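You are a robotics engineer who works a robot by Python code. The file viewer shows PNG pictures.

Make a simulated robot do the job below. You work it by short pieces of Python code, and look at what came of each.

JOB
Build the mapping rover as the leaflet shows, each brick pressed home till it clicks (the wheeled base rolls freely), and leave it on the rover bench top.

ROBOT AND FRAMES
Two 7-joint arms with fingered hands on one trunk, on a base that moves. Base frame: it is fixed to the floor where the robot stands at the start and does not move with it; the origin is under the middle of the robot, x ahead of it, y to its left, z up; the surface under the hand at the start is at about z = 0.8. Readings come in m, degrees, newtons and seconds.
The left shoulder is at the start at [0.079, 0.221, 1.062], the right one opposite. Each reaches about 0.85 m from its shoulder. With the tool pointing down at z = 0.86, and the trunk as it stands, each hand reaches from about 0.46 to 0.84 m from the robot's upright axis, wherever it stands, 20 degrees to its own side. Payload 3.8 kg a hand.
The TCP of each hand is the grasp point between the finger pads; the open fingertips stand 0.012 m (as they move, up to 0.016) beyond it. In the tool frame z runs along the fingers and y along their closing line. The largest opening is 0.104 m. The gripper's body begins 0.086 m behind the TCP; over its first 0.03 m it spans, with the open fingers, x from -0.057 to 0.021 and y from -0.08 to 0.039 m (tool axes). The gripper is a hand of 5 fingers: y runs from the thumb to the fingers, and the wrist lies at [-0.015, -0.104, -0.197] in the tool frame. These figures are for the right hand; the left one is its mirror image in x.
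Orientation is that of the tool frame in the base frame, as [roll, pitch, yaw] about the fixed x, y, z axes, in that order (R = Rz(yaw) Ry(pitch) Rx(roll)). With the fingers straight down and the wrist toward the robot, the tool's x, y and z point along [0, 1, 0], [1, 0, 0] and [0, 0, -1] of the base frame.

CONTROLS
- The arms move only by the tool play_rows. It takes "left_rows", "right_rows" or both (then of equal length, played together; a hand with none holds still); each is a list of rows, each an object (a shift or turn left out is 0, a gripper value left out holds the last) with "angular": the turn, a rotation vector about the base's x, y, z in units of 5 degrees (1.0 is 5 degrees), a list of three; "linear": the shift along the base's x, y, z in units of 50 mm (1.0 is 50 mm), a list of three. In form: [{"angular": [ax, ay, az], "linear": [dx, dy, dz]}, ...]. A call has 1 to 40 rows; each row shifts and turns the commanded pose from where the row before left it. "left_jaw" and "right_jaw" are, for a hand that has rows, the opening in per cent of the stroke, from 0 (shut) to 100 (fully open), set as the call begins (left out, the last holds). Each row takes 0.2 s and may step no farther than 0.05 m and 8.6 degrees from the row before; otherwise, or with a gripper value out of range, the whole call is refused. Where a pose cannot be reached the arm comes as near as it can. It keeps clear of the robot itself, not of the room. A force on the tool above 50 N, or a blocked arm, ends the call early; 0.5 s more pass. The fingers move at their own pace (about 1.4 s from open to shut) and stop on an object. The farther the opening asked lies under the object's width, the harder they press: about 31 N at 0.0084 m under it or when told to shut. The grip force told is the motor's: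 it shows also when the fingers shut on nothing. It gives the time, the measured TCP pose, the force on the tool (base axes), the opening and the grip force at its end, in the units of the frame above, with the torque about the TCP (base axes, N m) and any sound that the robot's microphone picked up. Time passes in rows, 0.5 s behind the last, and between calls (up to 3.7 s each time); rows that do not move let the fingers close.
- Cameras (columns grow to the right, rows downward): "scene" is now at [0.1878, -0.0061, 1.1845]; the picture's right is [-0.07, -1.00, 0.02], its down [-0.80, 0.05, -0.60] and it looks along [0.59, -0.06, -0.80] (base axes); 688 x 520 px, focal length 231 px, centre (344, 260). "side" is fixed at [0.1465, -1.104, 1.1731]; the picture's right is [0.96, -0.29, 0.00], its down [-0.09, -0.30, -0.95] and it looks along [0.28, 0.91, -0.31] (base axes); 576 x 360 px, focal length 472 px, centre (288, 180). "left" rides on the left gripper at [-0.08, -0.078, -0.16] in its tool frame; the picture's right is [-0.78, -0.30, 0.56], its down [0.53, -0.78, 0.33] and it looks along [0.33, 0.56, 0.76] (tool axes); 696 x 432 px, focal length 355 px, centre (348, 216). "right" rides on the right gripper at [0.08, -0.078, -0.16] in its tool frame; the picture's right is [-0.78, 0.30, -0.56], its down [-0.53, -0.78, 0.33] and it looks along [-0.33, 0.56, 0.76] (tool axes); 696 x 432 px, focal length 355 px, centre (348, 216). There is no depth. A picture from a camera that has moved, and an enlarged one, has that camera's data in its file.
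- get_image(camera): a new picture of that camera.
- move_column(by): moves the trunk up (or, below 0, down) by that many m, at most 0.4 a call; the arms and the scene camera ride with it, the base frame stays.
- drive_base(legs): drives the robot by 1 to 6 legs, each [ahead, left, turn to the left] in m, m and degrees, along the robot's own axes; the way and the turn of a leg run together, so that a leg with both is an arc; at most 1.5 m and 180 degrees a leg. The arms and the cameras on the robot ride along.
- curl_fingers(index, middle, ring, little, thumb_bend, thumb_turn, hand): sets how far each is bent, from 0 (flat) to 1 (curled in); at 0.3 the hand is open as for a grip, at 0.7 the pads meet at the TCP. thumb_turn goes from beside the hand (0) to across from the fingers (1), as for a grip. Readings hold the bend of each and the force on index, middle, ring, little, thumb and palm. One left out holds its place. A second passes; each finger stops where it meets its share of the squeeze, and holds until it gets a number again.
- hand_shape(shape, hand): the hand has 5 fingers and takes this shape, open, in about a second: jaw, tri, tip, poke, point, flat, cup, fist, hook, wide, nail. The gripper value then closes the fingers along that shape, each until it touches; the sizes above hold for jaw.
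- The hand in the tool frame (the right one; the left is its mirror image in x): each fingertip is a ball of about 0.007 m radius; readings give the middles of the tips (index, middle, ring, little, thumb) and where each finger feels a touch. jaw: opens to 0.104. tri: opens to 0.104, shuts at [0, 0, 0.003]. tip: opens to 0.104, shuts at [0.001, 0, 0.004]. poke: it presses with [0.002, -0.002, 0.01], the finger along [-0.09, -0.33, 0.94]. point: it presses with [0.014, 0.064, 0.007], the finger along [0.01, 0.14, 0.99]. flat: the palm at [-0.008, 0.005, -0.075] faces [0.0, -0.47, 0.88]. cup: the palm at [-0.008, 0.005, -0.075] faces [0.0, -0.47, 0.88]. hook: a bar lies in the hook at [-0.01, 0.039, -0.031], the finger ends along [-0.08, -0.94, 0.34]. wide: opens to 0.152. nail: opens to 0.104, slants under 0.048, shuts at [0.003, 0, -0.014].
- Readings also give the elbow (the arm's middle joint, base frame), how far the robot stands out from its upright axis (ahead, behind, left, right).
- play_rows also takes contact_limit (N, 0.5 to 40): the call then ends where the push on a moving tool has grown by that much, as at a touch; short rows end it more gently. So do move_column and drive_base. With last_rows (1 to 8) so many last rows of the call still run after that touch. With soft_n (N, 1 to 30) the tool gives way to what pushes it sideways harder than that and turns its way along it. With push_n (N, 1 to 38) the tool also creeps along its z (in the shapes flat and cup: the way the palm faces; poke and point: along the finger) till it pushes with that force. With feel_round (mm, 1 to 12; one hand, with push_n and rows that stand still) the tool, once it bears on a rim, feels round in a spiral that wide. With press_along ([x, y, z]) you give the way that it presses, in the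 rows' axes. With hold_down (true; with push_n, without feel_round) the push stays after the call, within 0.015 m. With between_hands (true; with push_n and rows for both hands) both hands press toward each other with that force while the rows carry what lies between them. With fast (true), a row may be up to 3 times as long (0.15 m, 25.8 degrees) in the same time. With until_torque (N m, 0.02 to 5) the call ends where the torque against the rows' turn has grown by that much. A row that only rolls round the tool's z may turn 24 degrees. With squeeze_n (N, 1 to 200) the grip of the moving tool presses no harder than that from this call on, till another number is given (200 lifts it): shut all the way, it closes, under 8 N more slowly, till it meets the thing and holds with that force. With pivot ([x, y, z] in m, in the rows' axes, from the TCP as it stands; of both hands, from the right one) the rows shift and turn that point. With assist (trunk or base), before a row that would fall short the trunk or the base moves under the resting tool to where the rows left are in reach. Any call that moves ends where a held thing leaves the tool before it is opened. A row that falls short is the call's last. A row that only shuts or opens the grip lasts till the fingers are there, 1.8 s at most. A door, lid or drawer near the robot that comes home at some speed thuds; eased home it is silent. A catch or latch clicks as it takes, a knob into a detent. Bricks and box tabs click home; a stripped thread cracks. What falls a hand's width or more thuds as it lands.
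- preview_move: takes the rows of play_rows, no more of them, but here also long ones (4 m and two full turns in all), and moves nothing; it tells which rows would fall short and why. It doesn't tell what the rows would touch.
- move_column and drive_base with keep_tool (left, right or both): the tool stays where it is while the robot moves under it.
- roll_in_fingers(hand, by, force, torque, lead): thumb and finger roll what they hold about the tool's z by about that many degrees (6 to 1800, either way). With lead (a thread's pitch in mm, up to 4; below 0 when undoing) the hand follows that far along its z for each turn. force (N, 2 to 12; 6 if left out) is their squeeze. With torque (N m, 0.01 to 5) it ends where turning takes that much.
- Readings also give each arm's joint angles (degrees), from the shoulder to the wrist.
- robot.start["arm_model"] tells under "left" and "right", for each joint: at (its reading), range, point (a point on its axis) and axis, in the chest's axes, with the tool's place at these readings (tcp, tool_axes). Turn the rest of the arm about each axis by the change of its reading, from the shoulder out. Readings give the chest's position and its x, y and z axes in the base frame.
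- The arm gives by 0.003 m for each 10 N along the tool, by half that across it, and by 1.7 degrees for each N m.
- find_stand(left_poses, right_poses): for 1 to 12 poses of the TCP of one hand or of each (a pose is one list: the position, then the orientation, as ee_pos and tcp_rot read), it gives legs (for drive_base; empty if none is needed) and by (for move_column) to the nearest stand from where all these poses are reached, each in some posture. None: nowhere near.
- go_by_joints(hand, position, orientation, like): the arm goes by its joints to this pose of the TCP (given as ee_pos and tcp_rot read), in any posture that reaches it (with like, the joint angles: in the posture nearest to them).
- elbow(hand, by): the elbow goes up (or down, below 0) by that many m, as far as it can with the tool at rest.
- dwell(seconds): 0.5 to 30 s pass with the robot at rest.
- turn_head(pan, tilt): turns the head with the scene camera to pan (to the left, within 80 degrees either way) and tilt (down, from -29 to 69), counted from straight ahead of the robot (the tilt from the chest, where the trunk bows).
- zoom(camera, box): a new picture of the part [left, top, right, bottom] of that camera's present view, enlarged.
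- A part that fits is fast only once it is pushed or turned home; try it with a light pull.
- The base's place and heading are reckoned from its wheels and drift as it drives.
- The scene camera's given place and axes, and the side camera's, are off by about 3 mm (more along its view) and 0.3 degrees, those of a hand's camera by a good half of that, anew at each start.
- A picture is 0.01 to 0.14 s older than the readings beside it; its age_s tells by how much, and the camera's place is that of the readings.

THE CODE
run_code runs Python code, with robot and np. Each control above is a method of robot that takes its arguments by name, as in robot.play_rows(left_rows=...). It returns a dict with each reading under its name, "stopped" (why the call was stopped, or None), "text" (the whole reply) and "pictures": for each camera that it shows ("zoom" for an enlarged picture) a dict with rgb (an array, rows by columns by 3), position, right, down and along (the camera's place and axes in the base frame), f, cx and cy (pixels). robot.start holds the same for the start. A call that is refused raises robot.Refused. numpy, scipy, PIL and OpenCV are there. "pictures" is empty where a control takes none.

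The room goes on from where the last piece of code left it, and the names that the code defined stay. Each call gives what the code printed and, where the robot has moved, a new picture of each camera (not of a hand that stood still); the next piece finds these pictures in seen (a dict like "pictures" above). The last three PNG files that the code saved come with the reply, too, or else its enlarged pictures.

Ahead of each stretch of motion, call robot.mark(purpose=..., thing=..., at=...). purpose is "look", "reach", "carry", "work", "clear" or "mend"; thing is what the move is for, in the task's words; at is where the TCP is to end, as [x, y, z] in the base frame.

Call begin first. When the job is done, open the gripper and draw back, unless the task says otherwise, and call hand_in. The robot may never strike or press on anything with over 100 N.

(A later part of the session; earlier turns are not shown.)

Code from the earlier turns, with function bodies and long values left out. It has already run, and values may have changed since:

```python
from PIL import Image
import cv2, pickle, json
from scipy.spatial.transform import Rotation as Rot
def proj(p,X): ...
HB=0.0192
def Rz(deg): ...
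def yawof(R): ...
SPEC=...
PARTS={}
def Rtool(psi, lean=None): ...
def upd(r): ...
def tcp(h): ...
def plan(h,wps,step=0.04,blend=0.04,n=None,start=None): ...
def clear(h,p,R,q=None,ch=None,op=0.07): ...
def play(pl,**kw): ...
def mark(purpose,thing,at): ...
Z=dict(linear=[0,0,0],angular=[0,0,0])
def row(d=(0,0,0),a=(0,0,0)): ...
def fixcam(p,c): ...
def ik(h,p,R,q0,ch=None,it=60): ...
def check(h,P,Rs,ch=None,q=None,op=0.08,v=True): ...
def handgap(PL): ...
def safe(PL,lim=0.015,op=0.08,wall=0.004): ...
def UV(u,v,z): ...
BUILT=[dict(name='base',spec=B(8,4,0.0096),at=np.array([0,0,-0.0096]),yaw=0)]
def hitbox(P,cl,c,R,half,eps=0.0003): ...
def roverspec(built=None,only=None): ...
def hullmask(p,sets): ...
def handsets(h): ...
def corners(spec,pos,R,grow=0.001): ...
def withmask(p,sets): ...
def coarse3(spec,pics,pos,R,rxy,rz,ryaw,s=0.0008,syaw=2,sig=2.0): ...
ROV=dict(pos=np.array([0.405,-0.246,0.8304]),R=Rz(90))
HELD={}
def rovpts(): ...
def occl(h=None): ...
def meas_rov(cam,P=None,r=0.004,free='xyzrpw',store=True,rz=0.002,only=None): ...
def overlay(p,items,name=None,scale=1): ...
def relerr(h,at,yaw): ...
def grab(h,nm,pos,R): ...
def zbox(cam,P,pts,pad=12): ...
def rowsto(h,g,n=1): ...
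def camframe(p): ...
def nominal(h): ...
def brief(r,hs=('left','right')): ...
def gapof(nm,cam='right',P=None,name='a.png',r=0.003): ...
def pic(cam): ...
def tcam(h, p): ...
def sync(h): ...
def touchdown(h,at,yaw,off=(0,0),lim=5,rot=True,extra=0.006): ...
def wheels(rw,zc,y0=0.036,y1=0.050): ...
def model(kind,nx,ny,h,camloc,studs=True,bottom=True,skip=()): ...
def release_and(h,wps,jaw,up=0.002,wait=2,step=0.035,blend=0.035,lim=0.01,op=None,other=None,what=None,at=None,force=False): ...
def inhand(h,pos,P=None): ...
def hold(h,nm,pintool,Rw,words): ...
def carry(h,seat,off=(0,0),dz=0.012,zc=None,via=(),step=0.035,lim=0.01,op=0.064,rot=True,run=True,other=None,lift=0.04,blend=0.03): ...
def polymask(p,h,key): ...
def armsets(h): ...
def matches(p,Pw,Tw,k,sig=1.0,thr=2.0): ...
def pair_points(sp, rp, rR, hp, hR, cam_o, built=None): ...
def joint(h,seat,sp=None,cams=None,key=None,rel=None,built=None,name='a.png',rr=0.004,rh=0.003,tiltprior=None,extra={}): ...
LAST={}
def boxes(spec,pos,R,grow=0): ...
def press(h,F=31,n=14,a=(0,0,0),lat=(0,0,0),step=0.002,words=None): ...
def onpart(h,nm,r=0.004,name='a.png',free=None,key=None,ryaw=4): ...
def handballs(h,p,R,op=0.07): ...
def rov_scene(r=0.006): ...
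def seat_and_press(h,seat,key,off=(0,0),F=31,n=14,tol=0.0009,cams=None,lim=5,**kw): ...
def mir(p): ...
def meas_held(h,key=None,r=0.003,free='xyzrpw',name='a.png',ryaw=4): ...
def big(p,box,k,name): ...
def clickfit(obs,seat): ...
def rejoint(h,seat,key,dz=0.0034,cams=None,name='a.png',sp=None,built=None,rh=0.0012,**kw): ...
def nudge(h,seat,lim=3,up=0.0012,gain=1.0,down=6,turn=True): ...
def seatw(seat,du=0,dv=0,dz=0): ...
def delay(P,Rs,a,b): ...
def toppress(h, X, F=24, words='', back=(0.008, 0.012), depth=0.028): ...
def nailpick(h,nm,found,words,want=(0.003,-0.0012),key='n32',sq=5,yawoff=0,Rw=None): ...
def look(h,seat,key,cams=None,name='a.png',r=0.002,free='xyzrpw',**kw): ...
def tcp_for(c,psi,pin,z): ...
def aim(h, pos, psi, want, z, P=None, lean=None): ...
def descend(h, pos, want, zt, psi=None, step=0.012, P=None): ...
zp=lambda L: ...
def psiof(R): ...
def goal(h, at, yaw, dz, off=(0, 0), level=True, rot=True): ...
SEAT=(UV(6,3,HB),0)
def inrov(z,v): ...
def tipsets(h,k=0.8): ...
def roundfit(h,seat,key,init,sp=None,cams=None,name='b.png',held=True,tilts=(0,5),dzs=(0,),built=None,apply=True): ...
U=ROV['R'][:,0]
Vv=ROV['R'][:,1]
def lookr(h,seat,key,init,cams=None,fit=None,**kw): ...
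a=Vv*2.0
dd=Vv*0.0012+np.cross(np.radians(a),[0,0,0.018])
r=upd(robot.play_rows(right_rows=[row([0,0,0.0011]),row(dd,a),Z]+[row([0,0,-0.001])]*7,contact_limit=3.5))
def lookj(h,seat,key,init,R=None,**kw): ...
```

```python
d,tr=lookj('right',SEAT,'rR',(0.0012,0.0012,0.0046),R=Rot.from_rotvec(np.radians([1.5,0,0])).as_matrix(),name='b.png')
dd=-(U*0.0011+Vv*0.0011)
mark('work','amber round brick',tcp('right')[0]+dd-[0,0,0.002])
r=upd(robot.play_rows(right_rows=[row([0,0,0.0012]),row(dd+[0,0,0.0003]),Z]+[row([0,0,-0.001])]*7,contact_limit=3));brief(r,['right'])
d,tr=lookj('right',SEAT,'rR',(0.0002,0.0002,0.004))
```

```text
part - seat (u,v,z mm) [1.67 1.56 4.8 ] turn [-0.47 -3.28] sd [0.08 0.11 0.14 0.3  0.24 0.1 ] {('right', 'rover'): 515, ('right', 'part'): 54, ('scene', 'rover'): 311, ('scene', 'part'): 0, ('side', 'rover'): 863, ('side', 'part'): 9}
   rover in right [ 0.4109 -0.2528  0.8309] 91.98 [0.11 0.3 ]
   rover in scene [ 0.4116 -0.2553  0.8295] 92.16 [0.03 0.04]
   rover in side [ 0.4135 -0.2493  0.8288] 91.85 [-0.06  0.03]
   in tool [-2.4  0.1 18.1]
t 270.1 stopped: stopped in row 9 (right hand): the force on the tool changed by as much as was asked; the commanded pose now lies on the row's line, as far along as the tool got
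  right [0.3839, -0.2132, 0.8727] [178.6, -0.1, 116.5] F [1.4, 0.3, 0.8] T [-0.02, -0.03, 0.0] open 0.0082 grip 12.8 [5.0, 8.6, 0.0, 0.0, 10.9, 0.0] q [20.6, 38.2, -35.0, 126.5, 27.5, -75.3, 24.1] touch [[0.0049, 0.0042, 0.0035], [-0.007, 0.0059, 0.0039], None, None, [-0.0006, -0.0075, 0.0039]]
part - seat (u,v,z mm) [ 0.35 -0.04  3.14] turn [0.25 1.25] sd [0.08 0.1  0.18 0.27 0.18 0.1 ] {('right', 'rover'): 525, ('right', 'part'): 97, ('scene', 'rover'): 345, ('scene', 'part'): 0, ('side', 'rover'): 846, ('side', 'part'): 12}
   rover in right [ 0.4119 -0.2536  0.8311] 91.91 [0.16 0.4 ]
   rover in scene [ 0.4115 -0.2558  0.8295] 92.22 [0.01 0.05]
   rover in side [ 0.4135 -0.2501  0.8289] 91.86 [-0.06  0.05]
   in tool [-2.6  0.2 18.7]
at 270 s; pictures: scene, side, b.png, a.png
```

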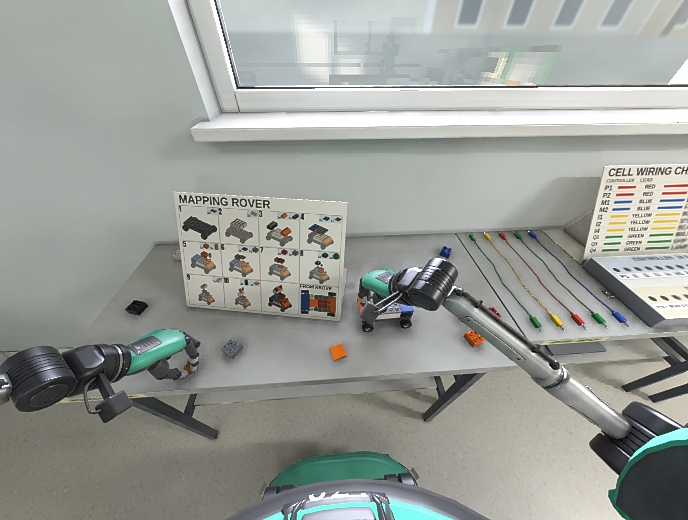

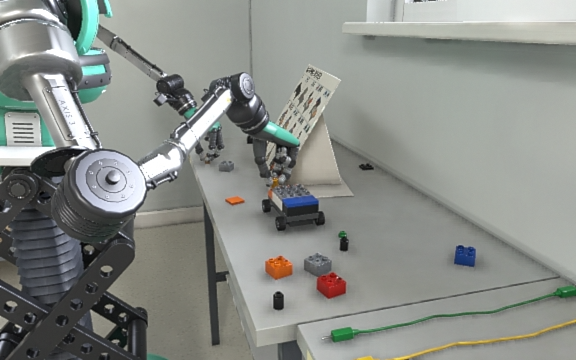

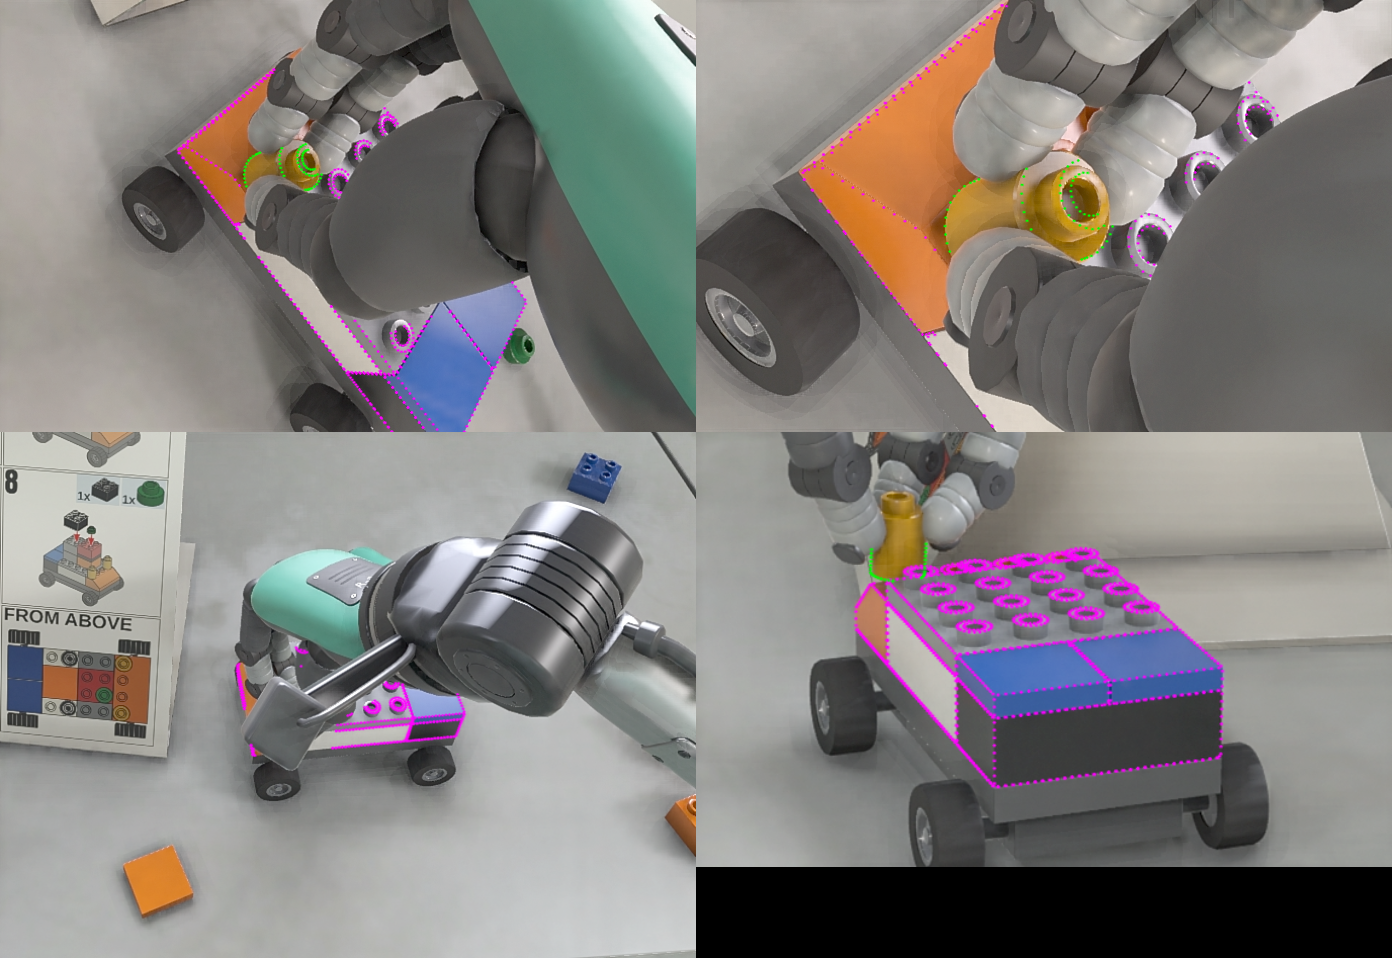

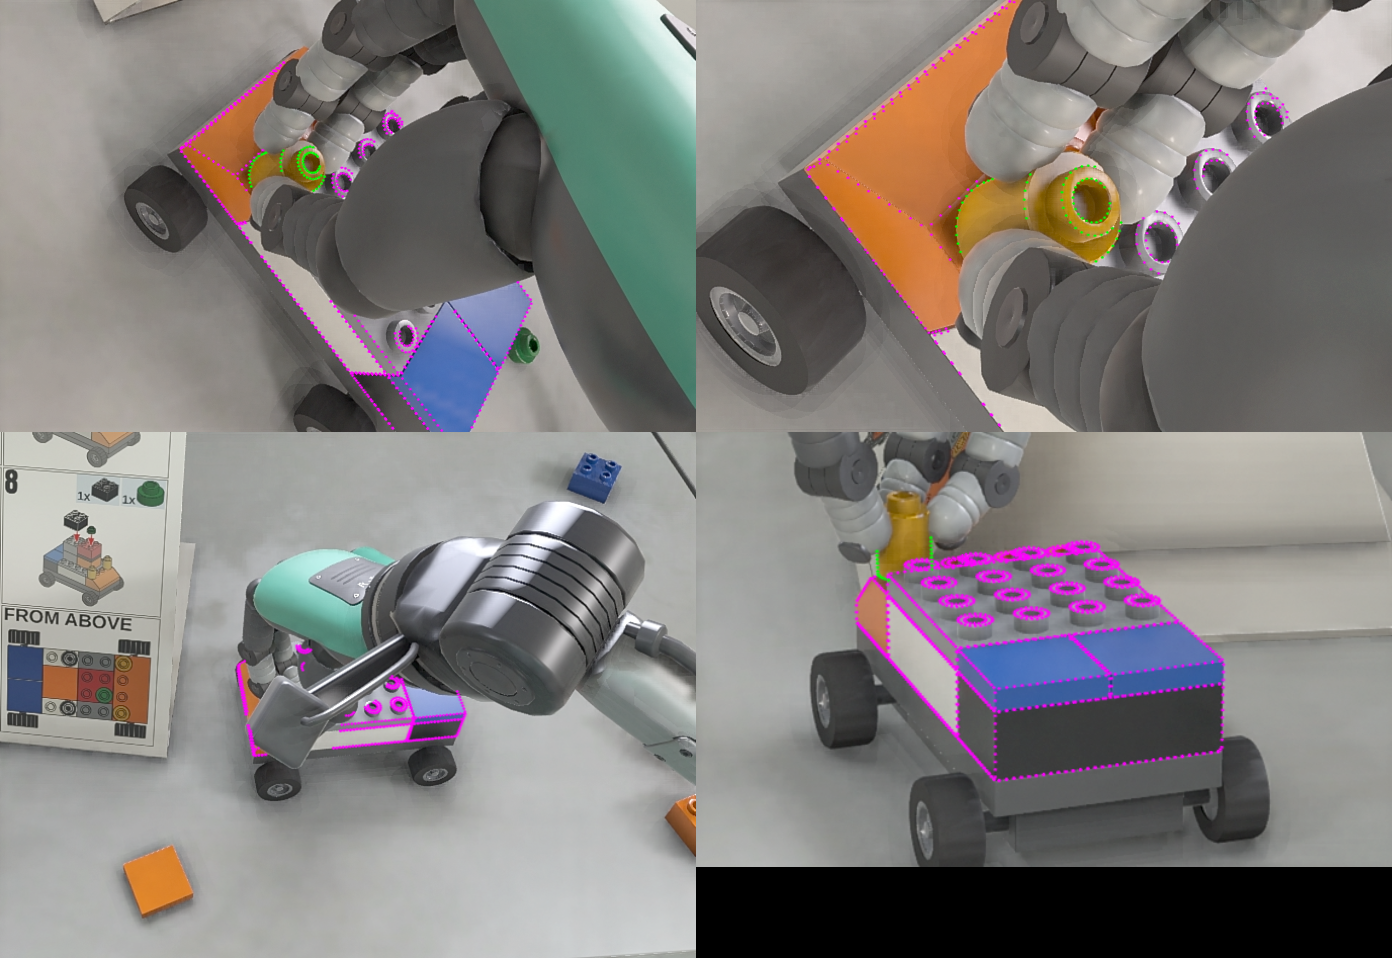

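```python
r=press('right',F=15,n=9,step=0.0015);d,tr=lookj('right',SEAT,'rR',(0,0,0.0003))
```

```text
t 272.7 stopped: stopped in row 9 (right hand): the force on the tool changed by as much as was asked; the commanded pose now lies on the row's line, as far along as the tool got
  right [0.3851, -0.213, 0.8686] [178.6, -0.1, 116.5] F [-0.2, -0.1, 3.0] T [-0.01, -0.01, -0.02] open 0.0088 grip 13.9 [5.2, 8.4, 0.0, 0.1, 11.9, 0.0] q [20.4, 38.1, -35.2, 126.0, 27.3, -74.7, 24.0] touch [[0.004, 0.0051, 0.0034], [-0.0069, 0.0061, 0.0023], None, None, [-0.001, -0.0084, 0.0032]]
  + heard : click
part - seat (u,v,z mm) [-0.77 -1.63 -0.45] turn [ 1.51 -0.74] sd [0.36 0.27 0.74 1.45 0.8  0.1 ] {('right', 'rover'): 548, ('right', 'part'): 27, ('scene', 'rover'): 317, ('scene', 'part'): 0, ('side', 'rover'): 866, ('side', 'part'): 2}
   rover in right [ 0.4104 -0.2534  0.8315] 91.66 [-0.03  0.09]
   rover in scene [ 0.4117 -0.2561  0.8298] 91.72 [0.01 0.04]
   rover in side [ 0.4139 -0.2502  0.8289] 91.44 [-0.06  0.01]
   in tool [-3.8  1.  17.7]
at 273 s; pictures: scene, right, side, a.png
```

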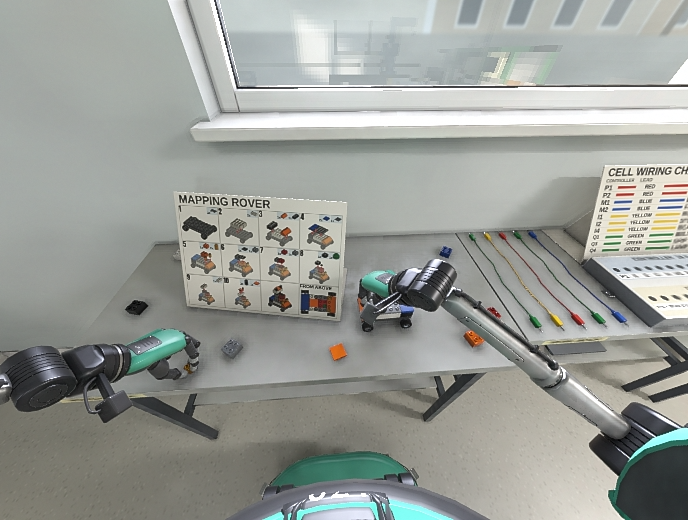

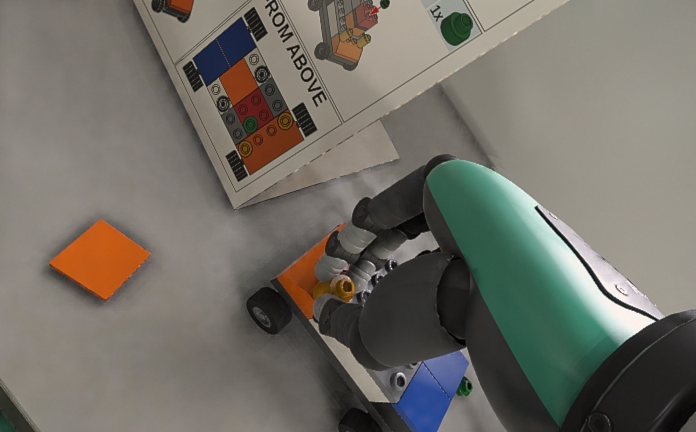

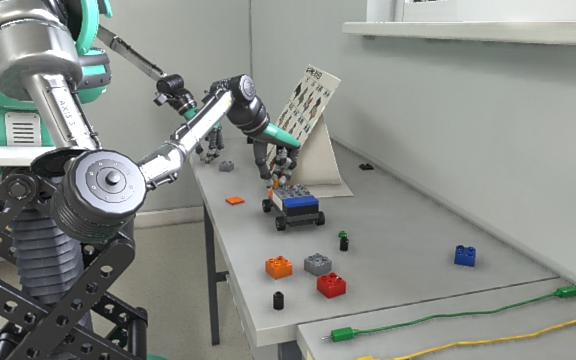

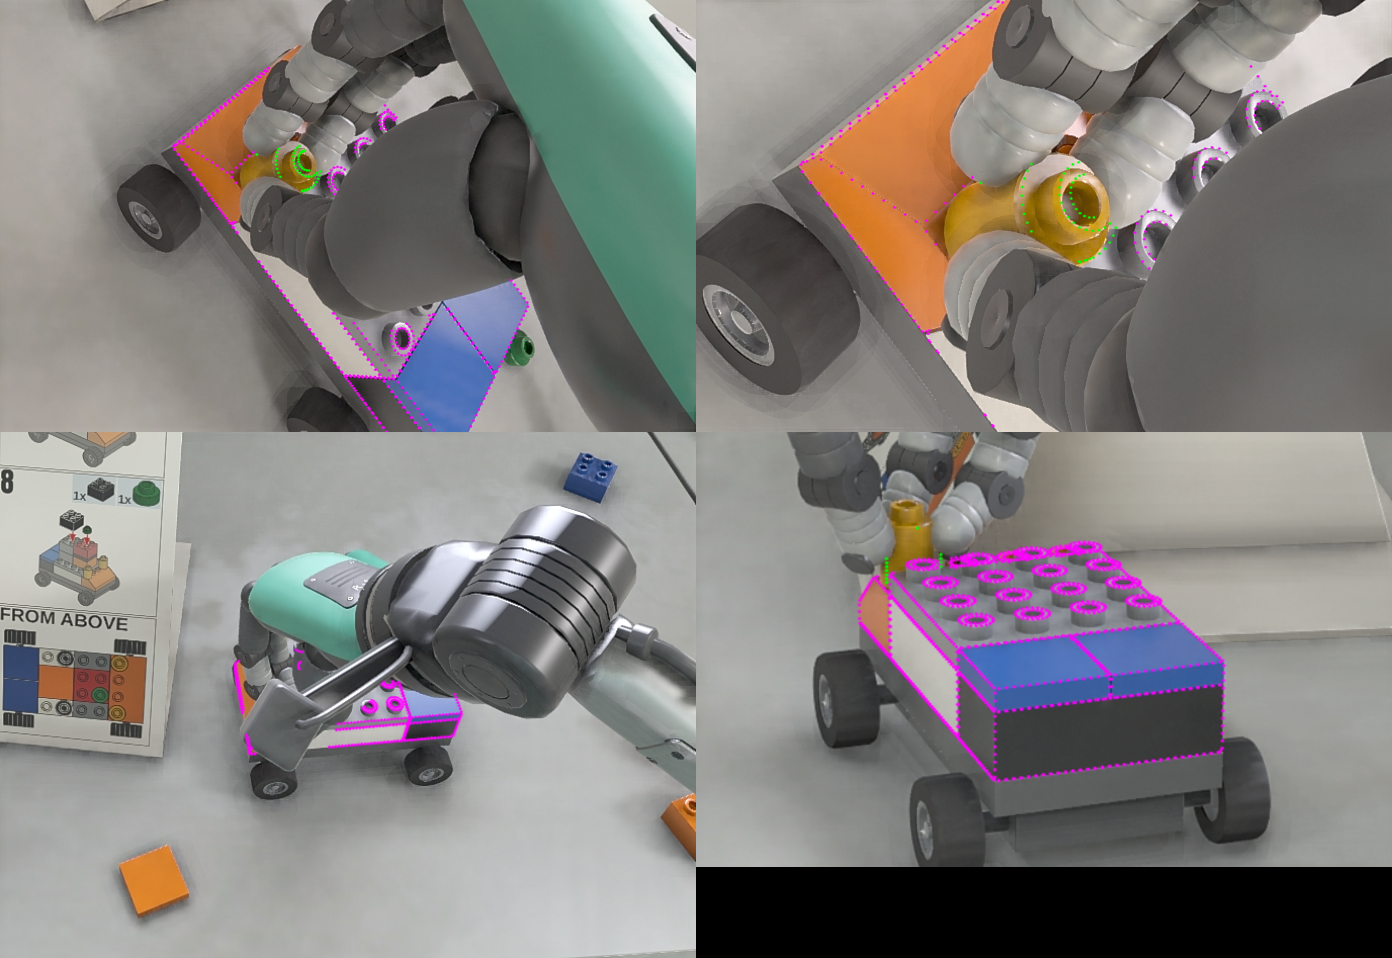

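```python
BUILT.append(dict(name='amber2',spec=SPEC['r1'],at=SEAT[0],yaw=0));ROV['R']=Rz(yawof(ROV['R']))
SEAT=(UV(6,0,HB),0)
for ps in(-30,-15,0,10,20):
    HELD['left']['psi']=ps;g=goal('left',*SEAT,0.0)
    out=[]
    for dz in(0,0.03):
        q,e=ik('left',g[0]+[0,0,dz],g[1],[66,1,-82,90,23,-93,84]);out.append(clear('left',g[0]+[0,0,dz],g[1],q,op=0.02)['leaf'])
    print(ps,g[0],out,round(e,4),q.round(0))
```

```text
-30 [ 0.4331 -0.2149  0.8711] [(np.float64(0.016), 9), (np.float64(0.02), 7)] 0.0 [ 70.  18. -80. 100.  38. -70.  52.]
-15 [ 0.4337 -0.2149  0.8711] [(np.float64(0.013), 9), (np.float64(0.015), 7)] 0.0 [ 69.  14. -80.  99.  31. -81.  67.]
0 [ 0.4343 -0.2147  0.8711] [(np.float64(0.009), 7), (np.float64(0.019), 7)] 0.0 [ 68.   9. -79.  96.  26. -91.  79.]
10 [ 0.4346 -0.2145  0.8711] [(np.float64(0.012), 7), (np.float64(0.023), 7)] 0.0 [ 67.   6. -79.  92.  24. -97.  86.]
20 [ 0.4349 -0.2142  0.8711] [(np.float64(0.017), 7), (np.float64(0.023), 6)] 0.0 [  66.    2.  -78.   88.   22. -103.   93.]
at 273 s; pictures: none, as the robot has not moved
```

```python
U=ROV['R'][:,0];Vv=ROV['R'][:,1]
mark('work','rover',tcp('right')[0]-U*0.016)
r=upd(robot.play_rows(right_rows=[row(-U*0.002+[0,0,0.0007]),row(-U*0.005),row(-U*0.006),row(-U*0.003)]));brief(r,['right'])
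ROV['pos']=ROV['pos']-U*0.016
t,Rt=tcp('right');po=PARTS['orange']['pos'];GR=tcp_for(po,106,(0.002,0),0.848)
wr=[(t+[0,0,0.032],None),([0.365,-0.33,0.905],Rtool(60)),(GR[0]+[0,0.01,0.03],GR[1]),GR]
r=release_and('right',wr,24,up=0.0,wait=1,what=('clear','amber round brick'),step=0.035)
rov_scene();print(ROV['pos'])
o=onpart('right','orange',r=0.004,name='b.png')
```

```text
t 274.0 stopped: None
  right [0.3849, -0.2291, 0.8687] [178.5, -0.1, 116.4] F [0.8, 0.1, 2.7] T [0.02, 0.02, -0.01] open 0.0089 grip 13.8 [4.2, 8.0, 0.0, 0.1, 10.2, 0.0] q [18.8, 40.8, -32.9, 126.6, 29.6, -73.1, 23.0] touch [[0.0039, 0.0035, 0.0029], [-0.0077, 0.0058, 0.0031], None, None, [-0.001, -0.0076, 0.0021]]
right rows 19 leaf (0.052, 5, 0) wall (0.319, 9) sill 0.279 ikerr 0.0001 q [ 15.  64. -16.  96. 101. -91. -94.]
hand gap 0.325
['every row is in reach']
SAFE
t 279.4 stopped: None
  right [0.3254, -0.4607, 0.8463] [-179.7, -0.1, -164.1] F [0.2, 0.2, -0.3] T [0.0, 0.02, 0.01] open 0.0259 grip 0.2 [0.1, 0.1, 0.0, 0.0, 0.0, 0.0] q [14.0, 64.4, -15.3, 96.5, 101.0, -90.3, -94.0] touch None
rover/scene [ 0.4121 -0.2728  0.83  ] yaw 91.74 tilt [0. 0.] inl 0.73 1373 sd [0.04 0.04 0.06]
[ 0.4106 -0.2708  0.8315]
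right orange [ 0.3241 -0.46    0.7997] yaw 16.2 in tool [ 0.2 -0.  47.5] inl 0.63
at 279 s; pictures: scene, right, side, b.png
```

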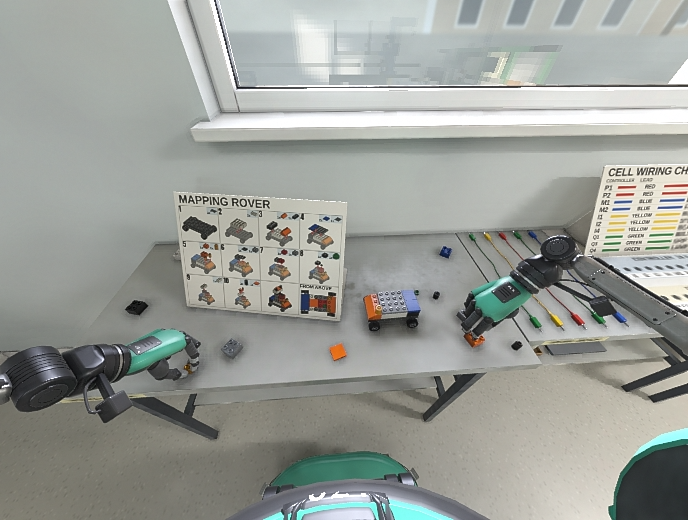

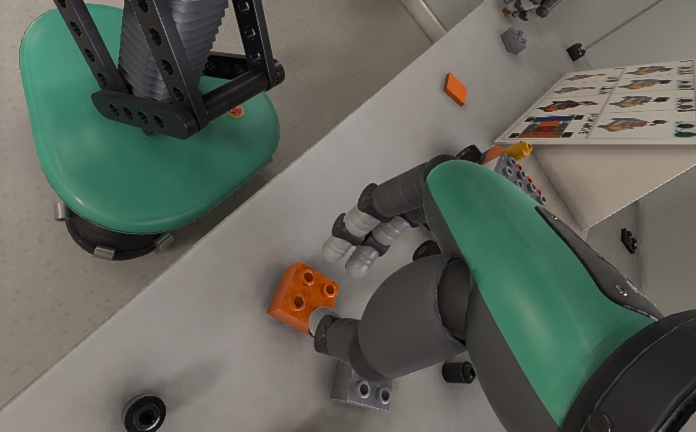

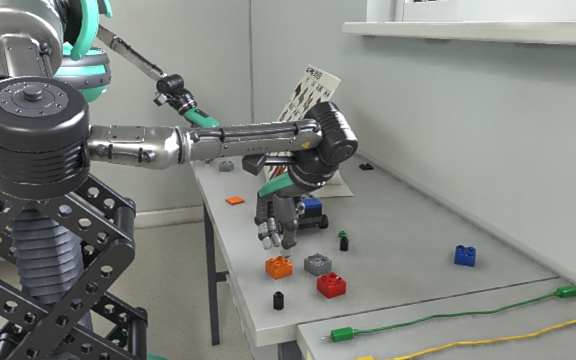

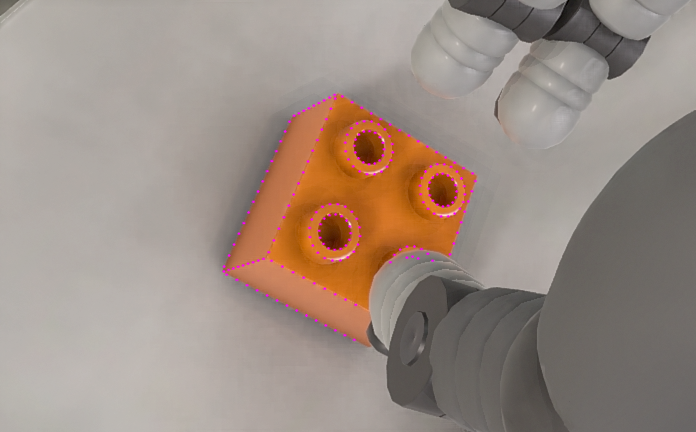

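```python
def pick(h,nm,found,words,want,zt=0.019,psi=None,jaw=46,key=32,sq=200,wait=0):
    psi=yawof(found[1])+90*round((psiof(tcp(h)[1])-yawof(found[1]))/90) if psi is None else psi
    w=descend(h,found[0],want,zt,psi);mark('reach',words,w[-1][0]);P_,R_=plan(h,w,0.009,0.004)
    if wait: P_,R_=delay(P_,R_,wait,0)
    r=play({h:(P_,R_)},**{h+'_jaw':jaw},squeeze_n=sq)
    r=upd(robot.play_rows(**{h+'_rows':[Z]*2,h+'_jaw':0},squeeze_n=sq));brief(r,[h]);print(r[h+'_fingertips'])
    hold(h,nm,[want[0],want[1],zt],found[1],words);meas_held(h,key)
pick('right','orange',o,'orange 2x2 brick',(0.002,0),wait=1)
```

```text
t 283.0 stopped: None
  right [0.3252, -0.4584, 0.8179] [179.8, 0.0, -164.3] F [0.3, 0.5, 0.4] T [-0.01, -0.03, 0.01] open 0.0241 grip 30.9 [14.6, 14.0, 0.0, 0.1, 28.6, 0.0] q [14.3, 61.6, -17.4, 93.1, 98.6, -89.0, -96.7] touch [[0.0091, 0.0156, 0.0035], [-0.009, 0.016, 0.0044], None, None, [0.0001, -0.0146, 0.0037]]
  + right_mean force : [0.02, 0.05, -0.01]
[[0.0085, 0.0202, 0.0047], [-0.0094, 0.0203, 0.0042], [-0.0244, -0.0071, -0.0599], [-0.0354, -0.0078, -0.067], [-0.0002, -0.0197, 0.0023]]
held [ 0.323  -0.4566  0.8   ] yaw 16.01 tilt [-0.59  0.  ] in tool [ 3.   1.4 18.5] inl 0.42 sd [0.09 0.16 0.29 0.21 0.16 0.17]
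at 283 s; pictures: scene, right, side, a.png
```

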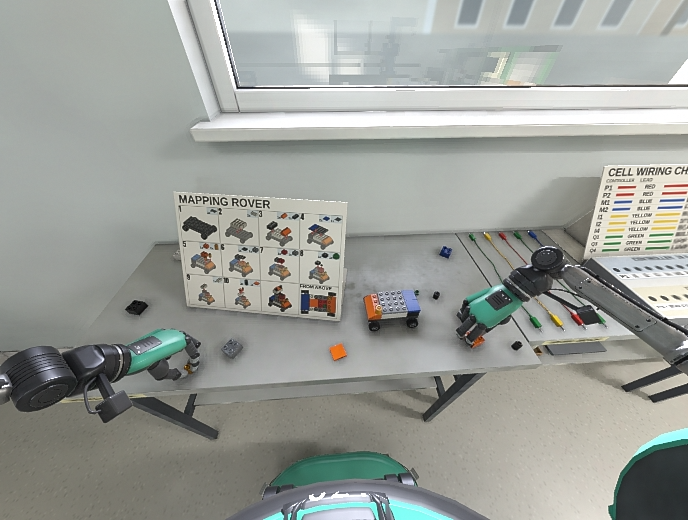

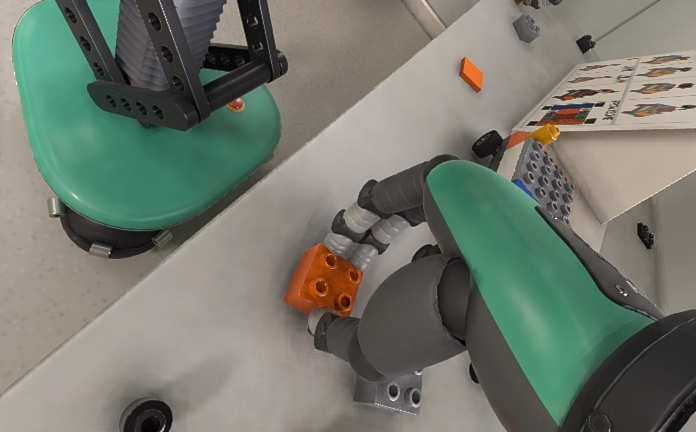

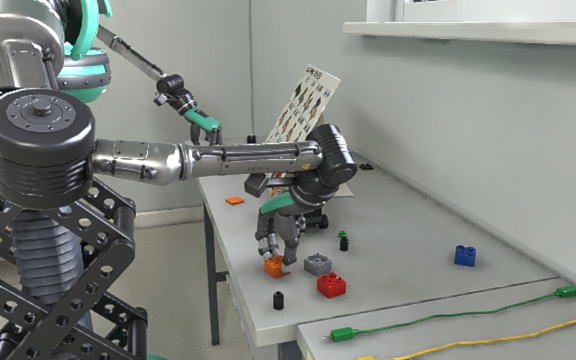

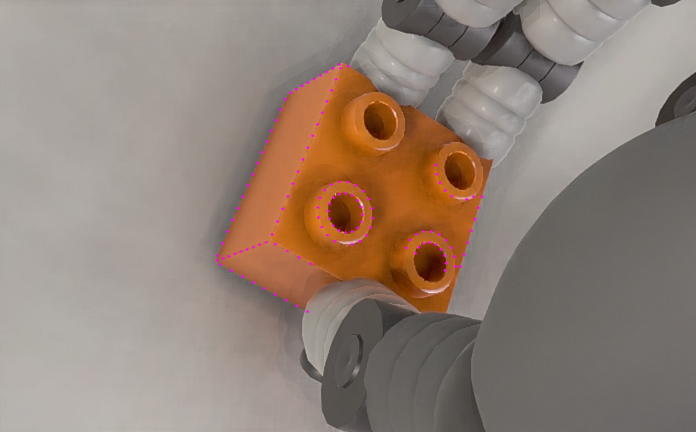

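```python
HELD['left'].update(psi=0,level=False);tr_=tcp('right')[0]
WAIT=([0.43,-0.48,0.905],Rtool(40))
r=carry('left',SEAT,off=(0.0008,0),dz=0.0125,zc=0.912,via=[([0.375,0.07,0.895],Rtool(-15)),([0.366,-0.14,0.915],Rtool(-5))],step=0.035,lift=0.05,op=0.012,other=('right',[(tr_+[0,0,0.06],None),WAIT]))
if r and not r['stopped']: d,tr=look('left',SEAT,'rL',r=0)
```

```text
left rows 20 leaf (0.027, 7, 20) wall (0.272, 5) sill 0.263 ikerr 0.0002 q [ 72.   6. -86.  91.  30. -87.  83.]
right rows 20 leaf (0.272, 9, 0) wall (0.266, 9) sill 0.251 ikerr 0.0 q [ 12.  69.  -8. 102.  87. -61. -30.]
hand gap 0.111
['every row is in reach']
SAFE
t 287.5 stopped: None
  left [0.4354, -0.2342, 0.8831] [-179.7, 0.4, 90.0] F [0.3, -0.3, 0.2] T [0.03, 0.02, 0.01] open 0.0055 grip 9.2 [2.8, 8.7, 0.0, 0.1, 9.2, 0.1] q [71.2, 6.3, -85.1, 90.5, 29.7, -87.2, 83.2] touch [[-0.0053, 0.0028, 0.0045], [0.0074, 0.0063, 0.0035], None, None, [0.0012, -0.008, 0.003]]
  right [0.4302, -0.4826, 0.9054] [-180.0, -0.1, 130.2] F [0.1, 0.1, 0.1] T [0.01, 0.01, 0.02] open 0.0229 grip 31.4 [15.1, 15.0, 0.0, 0.1, 30.0, 0.1] q [12.2, 68.6, -7.9, 101.5, 87.2, -61.1, -30.7] touch [[0.0093, 0.0157, 0.0041], [-0.0099, 0.0159, 0.0041], None, None, [-0.0013, -0.0168, 0.0029]]
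alone: inl 0.18 [-2.13  1.18]
part - seat (u,v,z mm) [-0.92 -0.25 13.22] turn [-3.18  3.28] sd [0.09 0.12 0.1  0.33 0.27 0.1 ] {('left', 'rover'): 1468, ('left', 'part'): 47, ('scene', 'rover'): 1066, ('scene', 'part'): 17, ('side', 'rover'): 842, ('side', 'part'): 21}
   rover in left [ 0.4104 -0.271   0.8333] 91.79 [ 0.16 -0.01]
   rover in scene [ 0.4128 -0.2733  0.8289] 91.72 [ 0.09 -0.01]
   rover in side [ 0.4145 -0.2665  0.8286] 91.53 [0.01 0.02]
   in tool [ 4.  -1.  16.7]
at 288 s; pictures: scene, right, left, side, a.png
```

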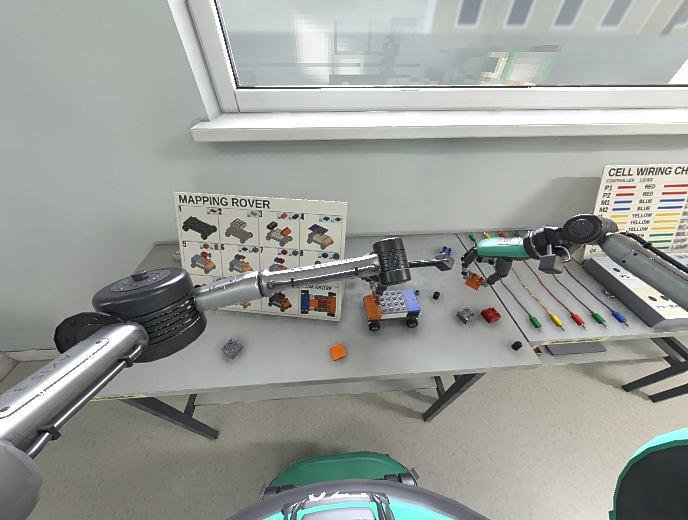

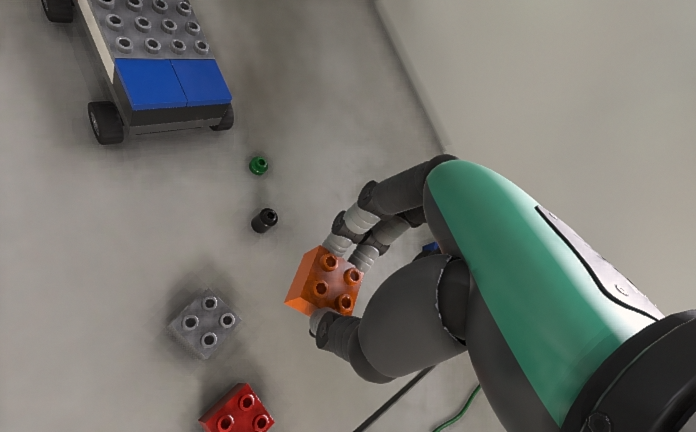

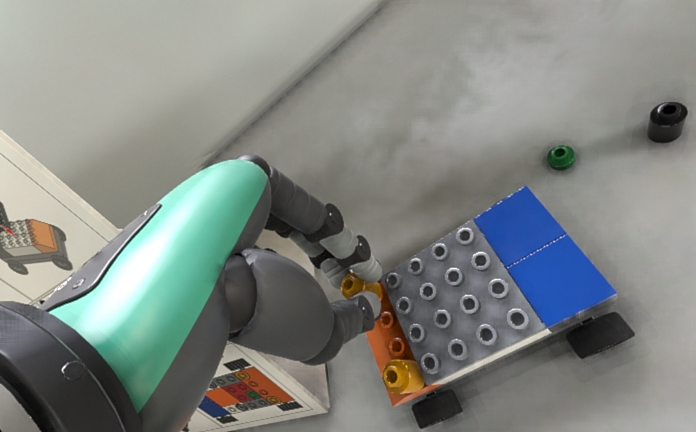

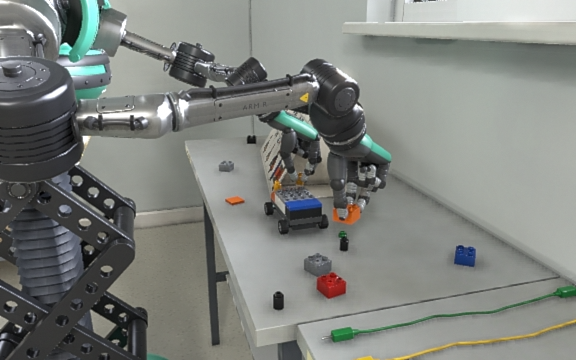

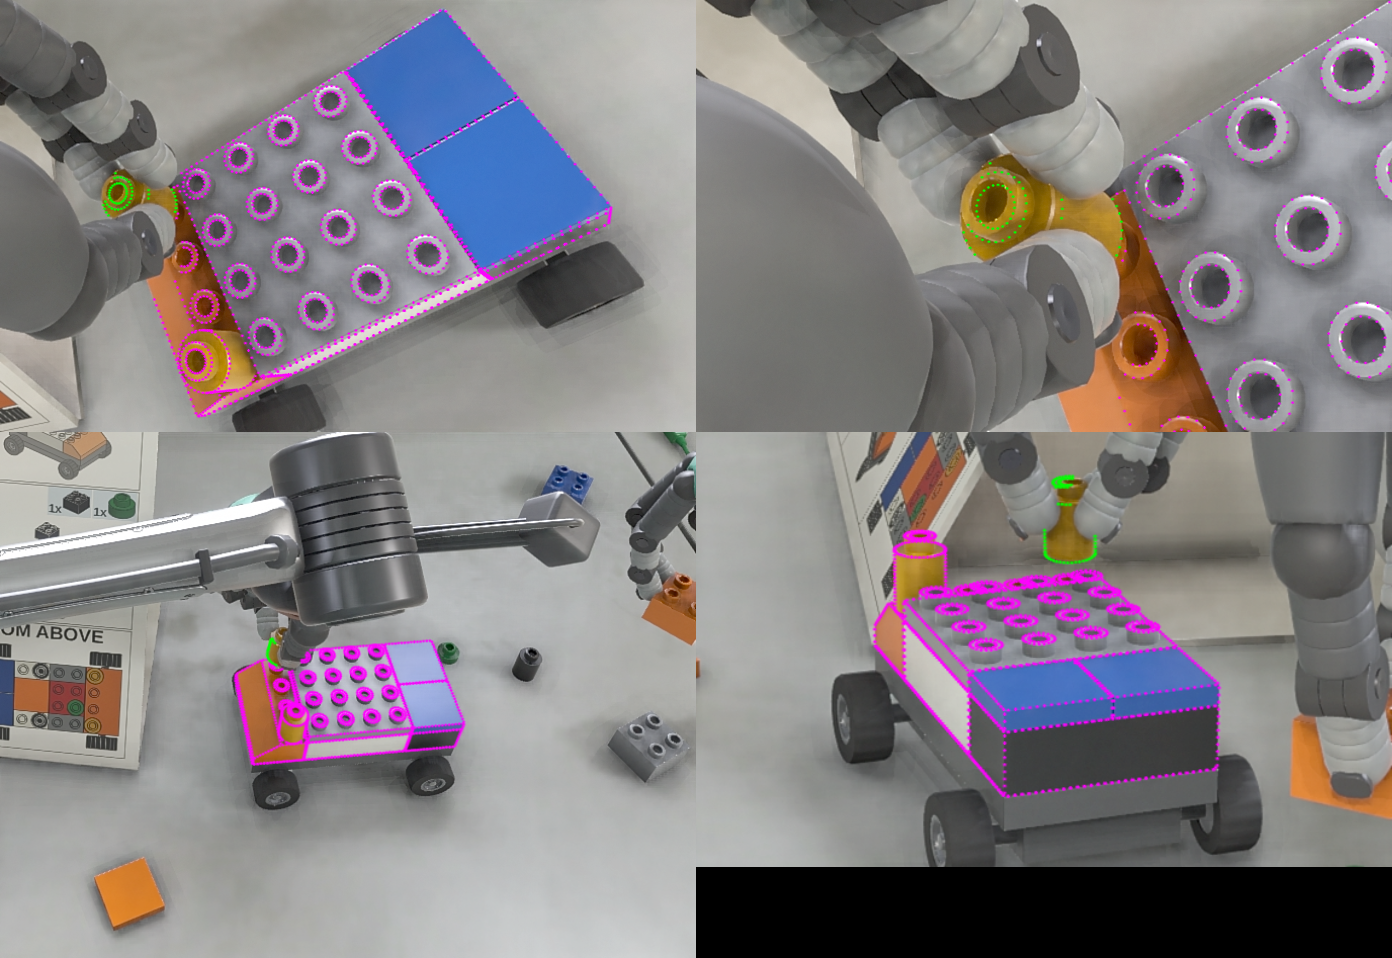

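```python
for init in[(-0.001,0,0.0128),(-0.0015,0.0005,0.0132)]:
    d,tr=lookj('left',SEAT,'rL',init)
```

```text
part - seat (u,v,z mm) [-0.87 -0.24 13.07] turn [-2.82  3.54] sd [0.09 0.12 0.1  0.32 0.26 0.1 ] {('left', 'rover'): 1482, ('left', 'part'): 48, ('scene', 'rover'): 1051, ('scene', 'part'): 23, ('side', 'rover'): 851, ('side', 'part'): 18}
   rover in left [ 0.4104 -0.271   0.8333] 91.79 [ 0.14 -0.01]
   rover in scene [ 0.4128 -0.2733  0.8289] 91.72 [0.07 0.01]
   rover in side [ 0.4145 -0.2665  0.8286] 91.52 [0.   0.02]
   in tool [ 4.1 -1.  16.9]
part - seat (u,v,z mm) [-0.87 -0.23 13.08] turn [-2.7   3.54] sd [0.09 0.12 0.1  0.32 0.25 0.1 ] {('left', 'rover'): 1474, ('left', 'part'): 49, ('scene', 'rover'): 1040, ('scene', 'part'): 23, ('side', 'rover'): 837, ('side', 'part'): 20}
   rover in left [ 0.4104 -0.271   0.8333] 91.79 [ 0.14 -0.02]
   rover in scene [ 0.4128 -0.2733  0.8289] 91.72 [0.07 0.  ]
   rover in side [ 0.4144 -0.2666  0.8286] 91.52 [-0.    0.02]
   in tool [ 4.1 -1.  16.9]
at 288 s; pictures: a.png
```

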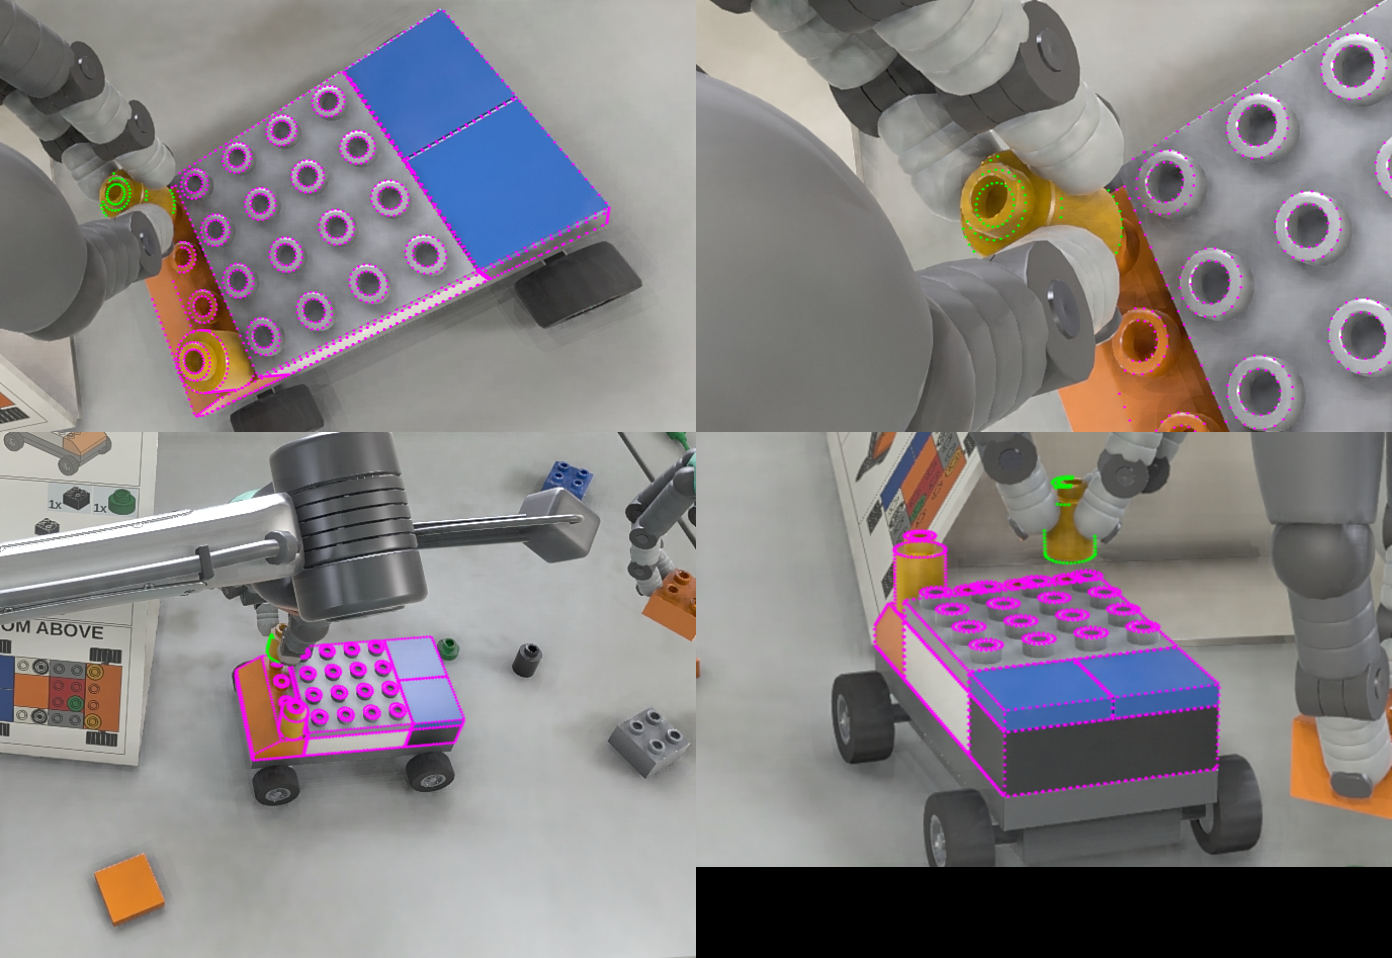

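```python
from scipy.optimize import differential_evolution
from scipy.ndimage import map_coordinates
def gmaps(z,s):
    im=cv2.GaussianBlur(np.sqrt(np.asarray(z['rgb'],np.float32)/255),(0,0),s)
    return cv2.Sobel(im,cv2.CV_32F,1,0)/8*s,cv2.Sobel(im,cv2.CV_32F,0,1)/8*s
def gfit(h,seat,key,init,sp=None,cams=None,name='b.png',held=True,rng=(2,2,2,6,6,0),built=None,g0=0.012,R0=None,wt=None):
    V=LAST['V'];sp=sp or HELD[h]['spec'];built=BUILT if built is None else built
    p0=seat[0]+np.array(init);R0=Rz(seat[1]) if R0 is None else R0;D=[]
    for v in V:
        if cams and v['cam'] not in cams: continue
        z=zbox(v['cam'],v['P'],corners(sp,v['rp']+v['rR']@p0,v['rR']@R0),10 if v['cam']==h else 3)
        if v['cam']==h: m=polymask(z,h,key) if key else hullmask(z,handsets(h))
        elif v['cam']=='side': m=hullmask(z,tipsets(h,0.5)) if held else np.ones(z['rgb'].shape[:2],bool)
        else: m=hullmask(z,[s for k in('left','right') if k!=v['cam'] for s in handsets(k)+armsets(k)])
        q=inrov(z,v);Q,T=pair_points(sp,np.zeros(3),np.eye(3),p0,R0,q['position'],built)[2:]
        X=Q@R0.T+p0;uv=proj(q,X);tt=proj(q,X+T@R0.T*1e-4)-uv;n=np.c_[-tt[:,1],tt[:,0]];n/=np.linalg.norm(n,axis=1)[:,None]+1e-12
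        H,W=m.shape;ok=(uv[:,0]>3)&(uv[:,0]<W-3)&(uv[:,1]>3)&(uv[:,1]<H-3);ok[ok]=m[uv[ok,1].astype(int),uv[ok,0].astype(int)]
        if ok.sum()<5: continue
        D.append((q,Q[ok]@R0.T,n[ok],gmaps(z,1.6 if v['cam']==h else 1.0),(wt or {}).get(v['cam'],1 if v['cam']==h else 0.6),v['cam']))
    def pose(x): return p0+x[:3].T*1e-3,Rot.from_rotvec(np.radians(np.c_[-x[4],x[3],x[5]])).as_matrix()
    def parts(x):
        p,R=pose(x);out=[]
        for q,Q,n,(gx,gy),w,_ in D:
            uv=(proj(q,np.einsum('kij,nj->kni',R,Q)+p[:,None])-0.5).astype(np.float32)
            a=cv2.remap(gx,uv[...,0],uv[...,1],cv2.INTER_LINEAR)*n[:,0,None]+cv2.remap(gy,uv[...,0],uv[...,1],cv2.INTER_LINEAR)*n[:,1,None]
            g=np.linalg.norm(a,axis=-1);out.append((g/(g+g0)).sum(1)*w)
        return out
    res=[differential_evolution(lambda x:-sum(parts(x)),[(-a-1e-6,a+1e-6) for a in rng],vectorized=True,updating='deferred',popsize=40,maxiter=120,tol=1e-5,polish=False,seed=s) for s in range(3)]
    res.sort(key=lambda s:s.fun)
    for s in res: print('score %.1f'%-s.fun,'u,v,z',((p0-seat[0])*1000+s.x[:3]).round(2),'lean u,v, turn',s.x[3:].round(1))
    x=res[0].x[:,None];p,R=pose(x);pos=p[0];R=R[0]@R0
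    print({d[5]:(len(d[1]),round(float(s[0]/d[4]/len(d[1])),2)) for d,s in zip(D,parts(x))})
    if name:
        ims=[]
        for q,Q,n,_,w,cam in D:
            uv=proj(q,Q@(R@R0.T).T+pos);c=((uv.min(0)+uv.max(0))/2).astype(int);w=int((uv.max(0)-uv.min(0)).max()*0.7)+8;k=460/(2*w)
            im=((np.asarray(q['rgb'])/255.)**0.7*255).astype(np.uint8)
            im=cv2.resize(np.pad(im,((w,w),(w,w),(0,0)))[c[1]:c[1]+2*w,c[0]:c[0]+2*w],(460,460),interpolation=cv2.INTER_CUBIC)
            for a in (uv-c+w)*k-0.5: cv2.circle(im,(int(a[0]*16),int(a[1]*16)),20,(255,0,255),-1,cv2.LINE_AA,4)
            ims.append(im)
        Image.fromarray(np.hstack(ims)).save(name)
    LAST.update(d=pos-seat[0],hp=pos,hR=R,tr=np.degrees(Rot.from_matrix(R@Rz(seat[1]).T).as_rotvec()))
    if held:
        t,Rt=tcp(h);Hd=HELD[h];Hd['pos']=ROV['pos']+ROV['R']@pos;Hd['Rw']=ROV['R']@R;Hd['p']=Rt.T@(Hd['pos']-t);Hd['R']=Rt.T@Hd['Rw']
    return pos-seat[0],R
d,R=gfit('left',SEAT,'rL',(-0.001,0,0.013))
```

```text
score 115.1 u,v,z [-0.71  0.1  12.62] lean u,v, turn [-1.6 -1.6  0. ]
score 115.1 u,v,z [-0.7   0.09 12.6 ] lean u,v, turn [-1.6 -1.6 -0. ]
score 115.1 u,v,z [-0.73  0.09 12.61] lean u,v, turn [-1.5 -1.6 -0. ]
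{'left': (56, 0.86), 'scene': (26, 0.88), 'side': (123, 0.72)}
at 288 s; pictures: b.png
```

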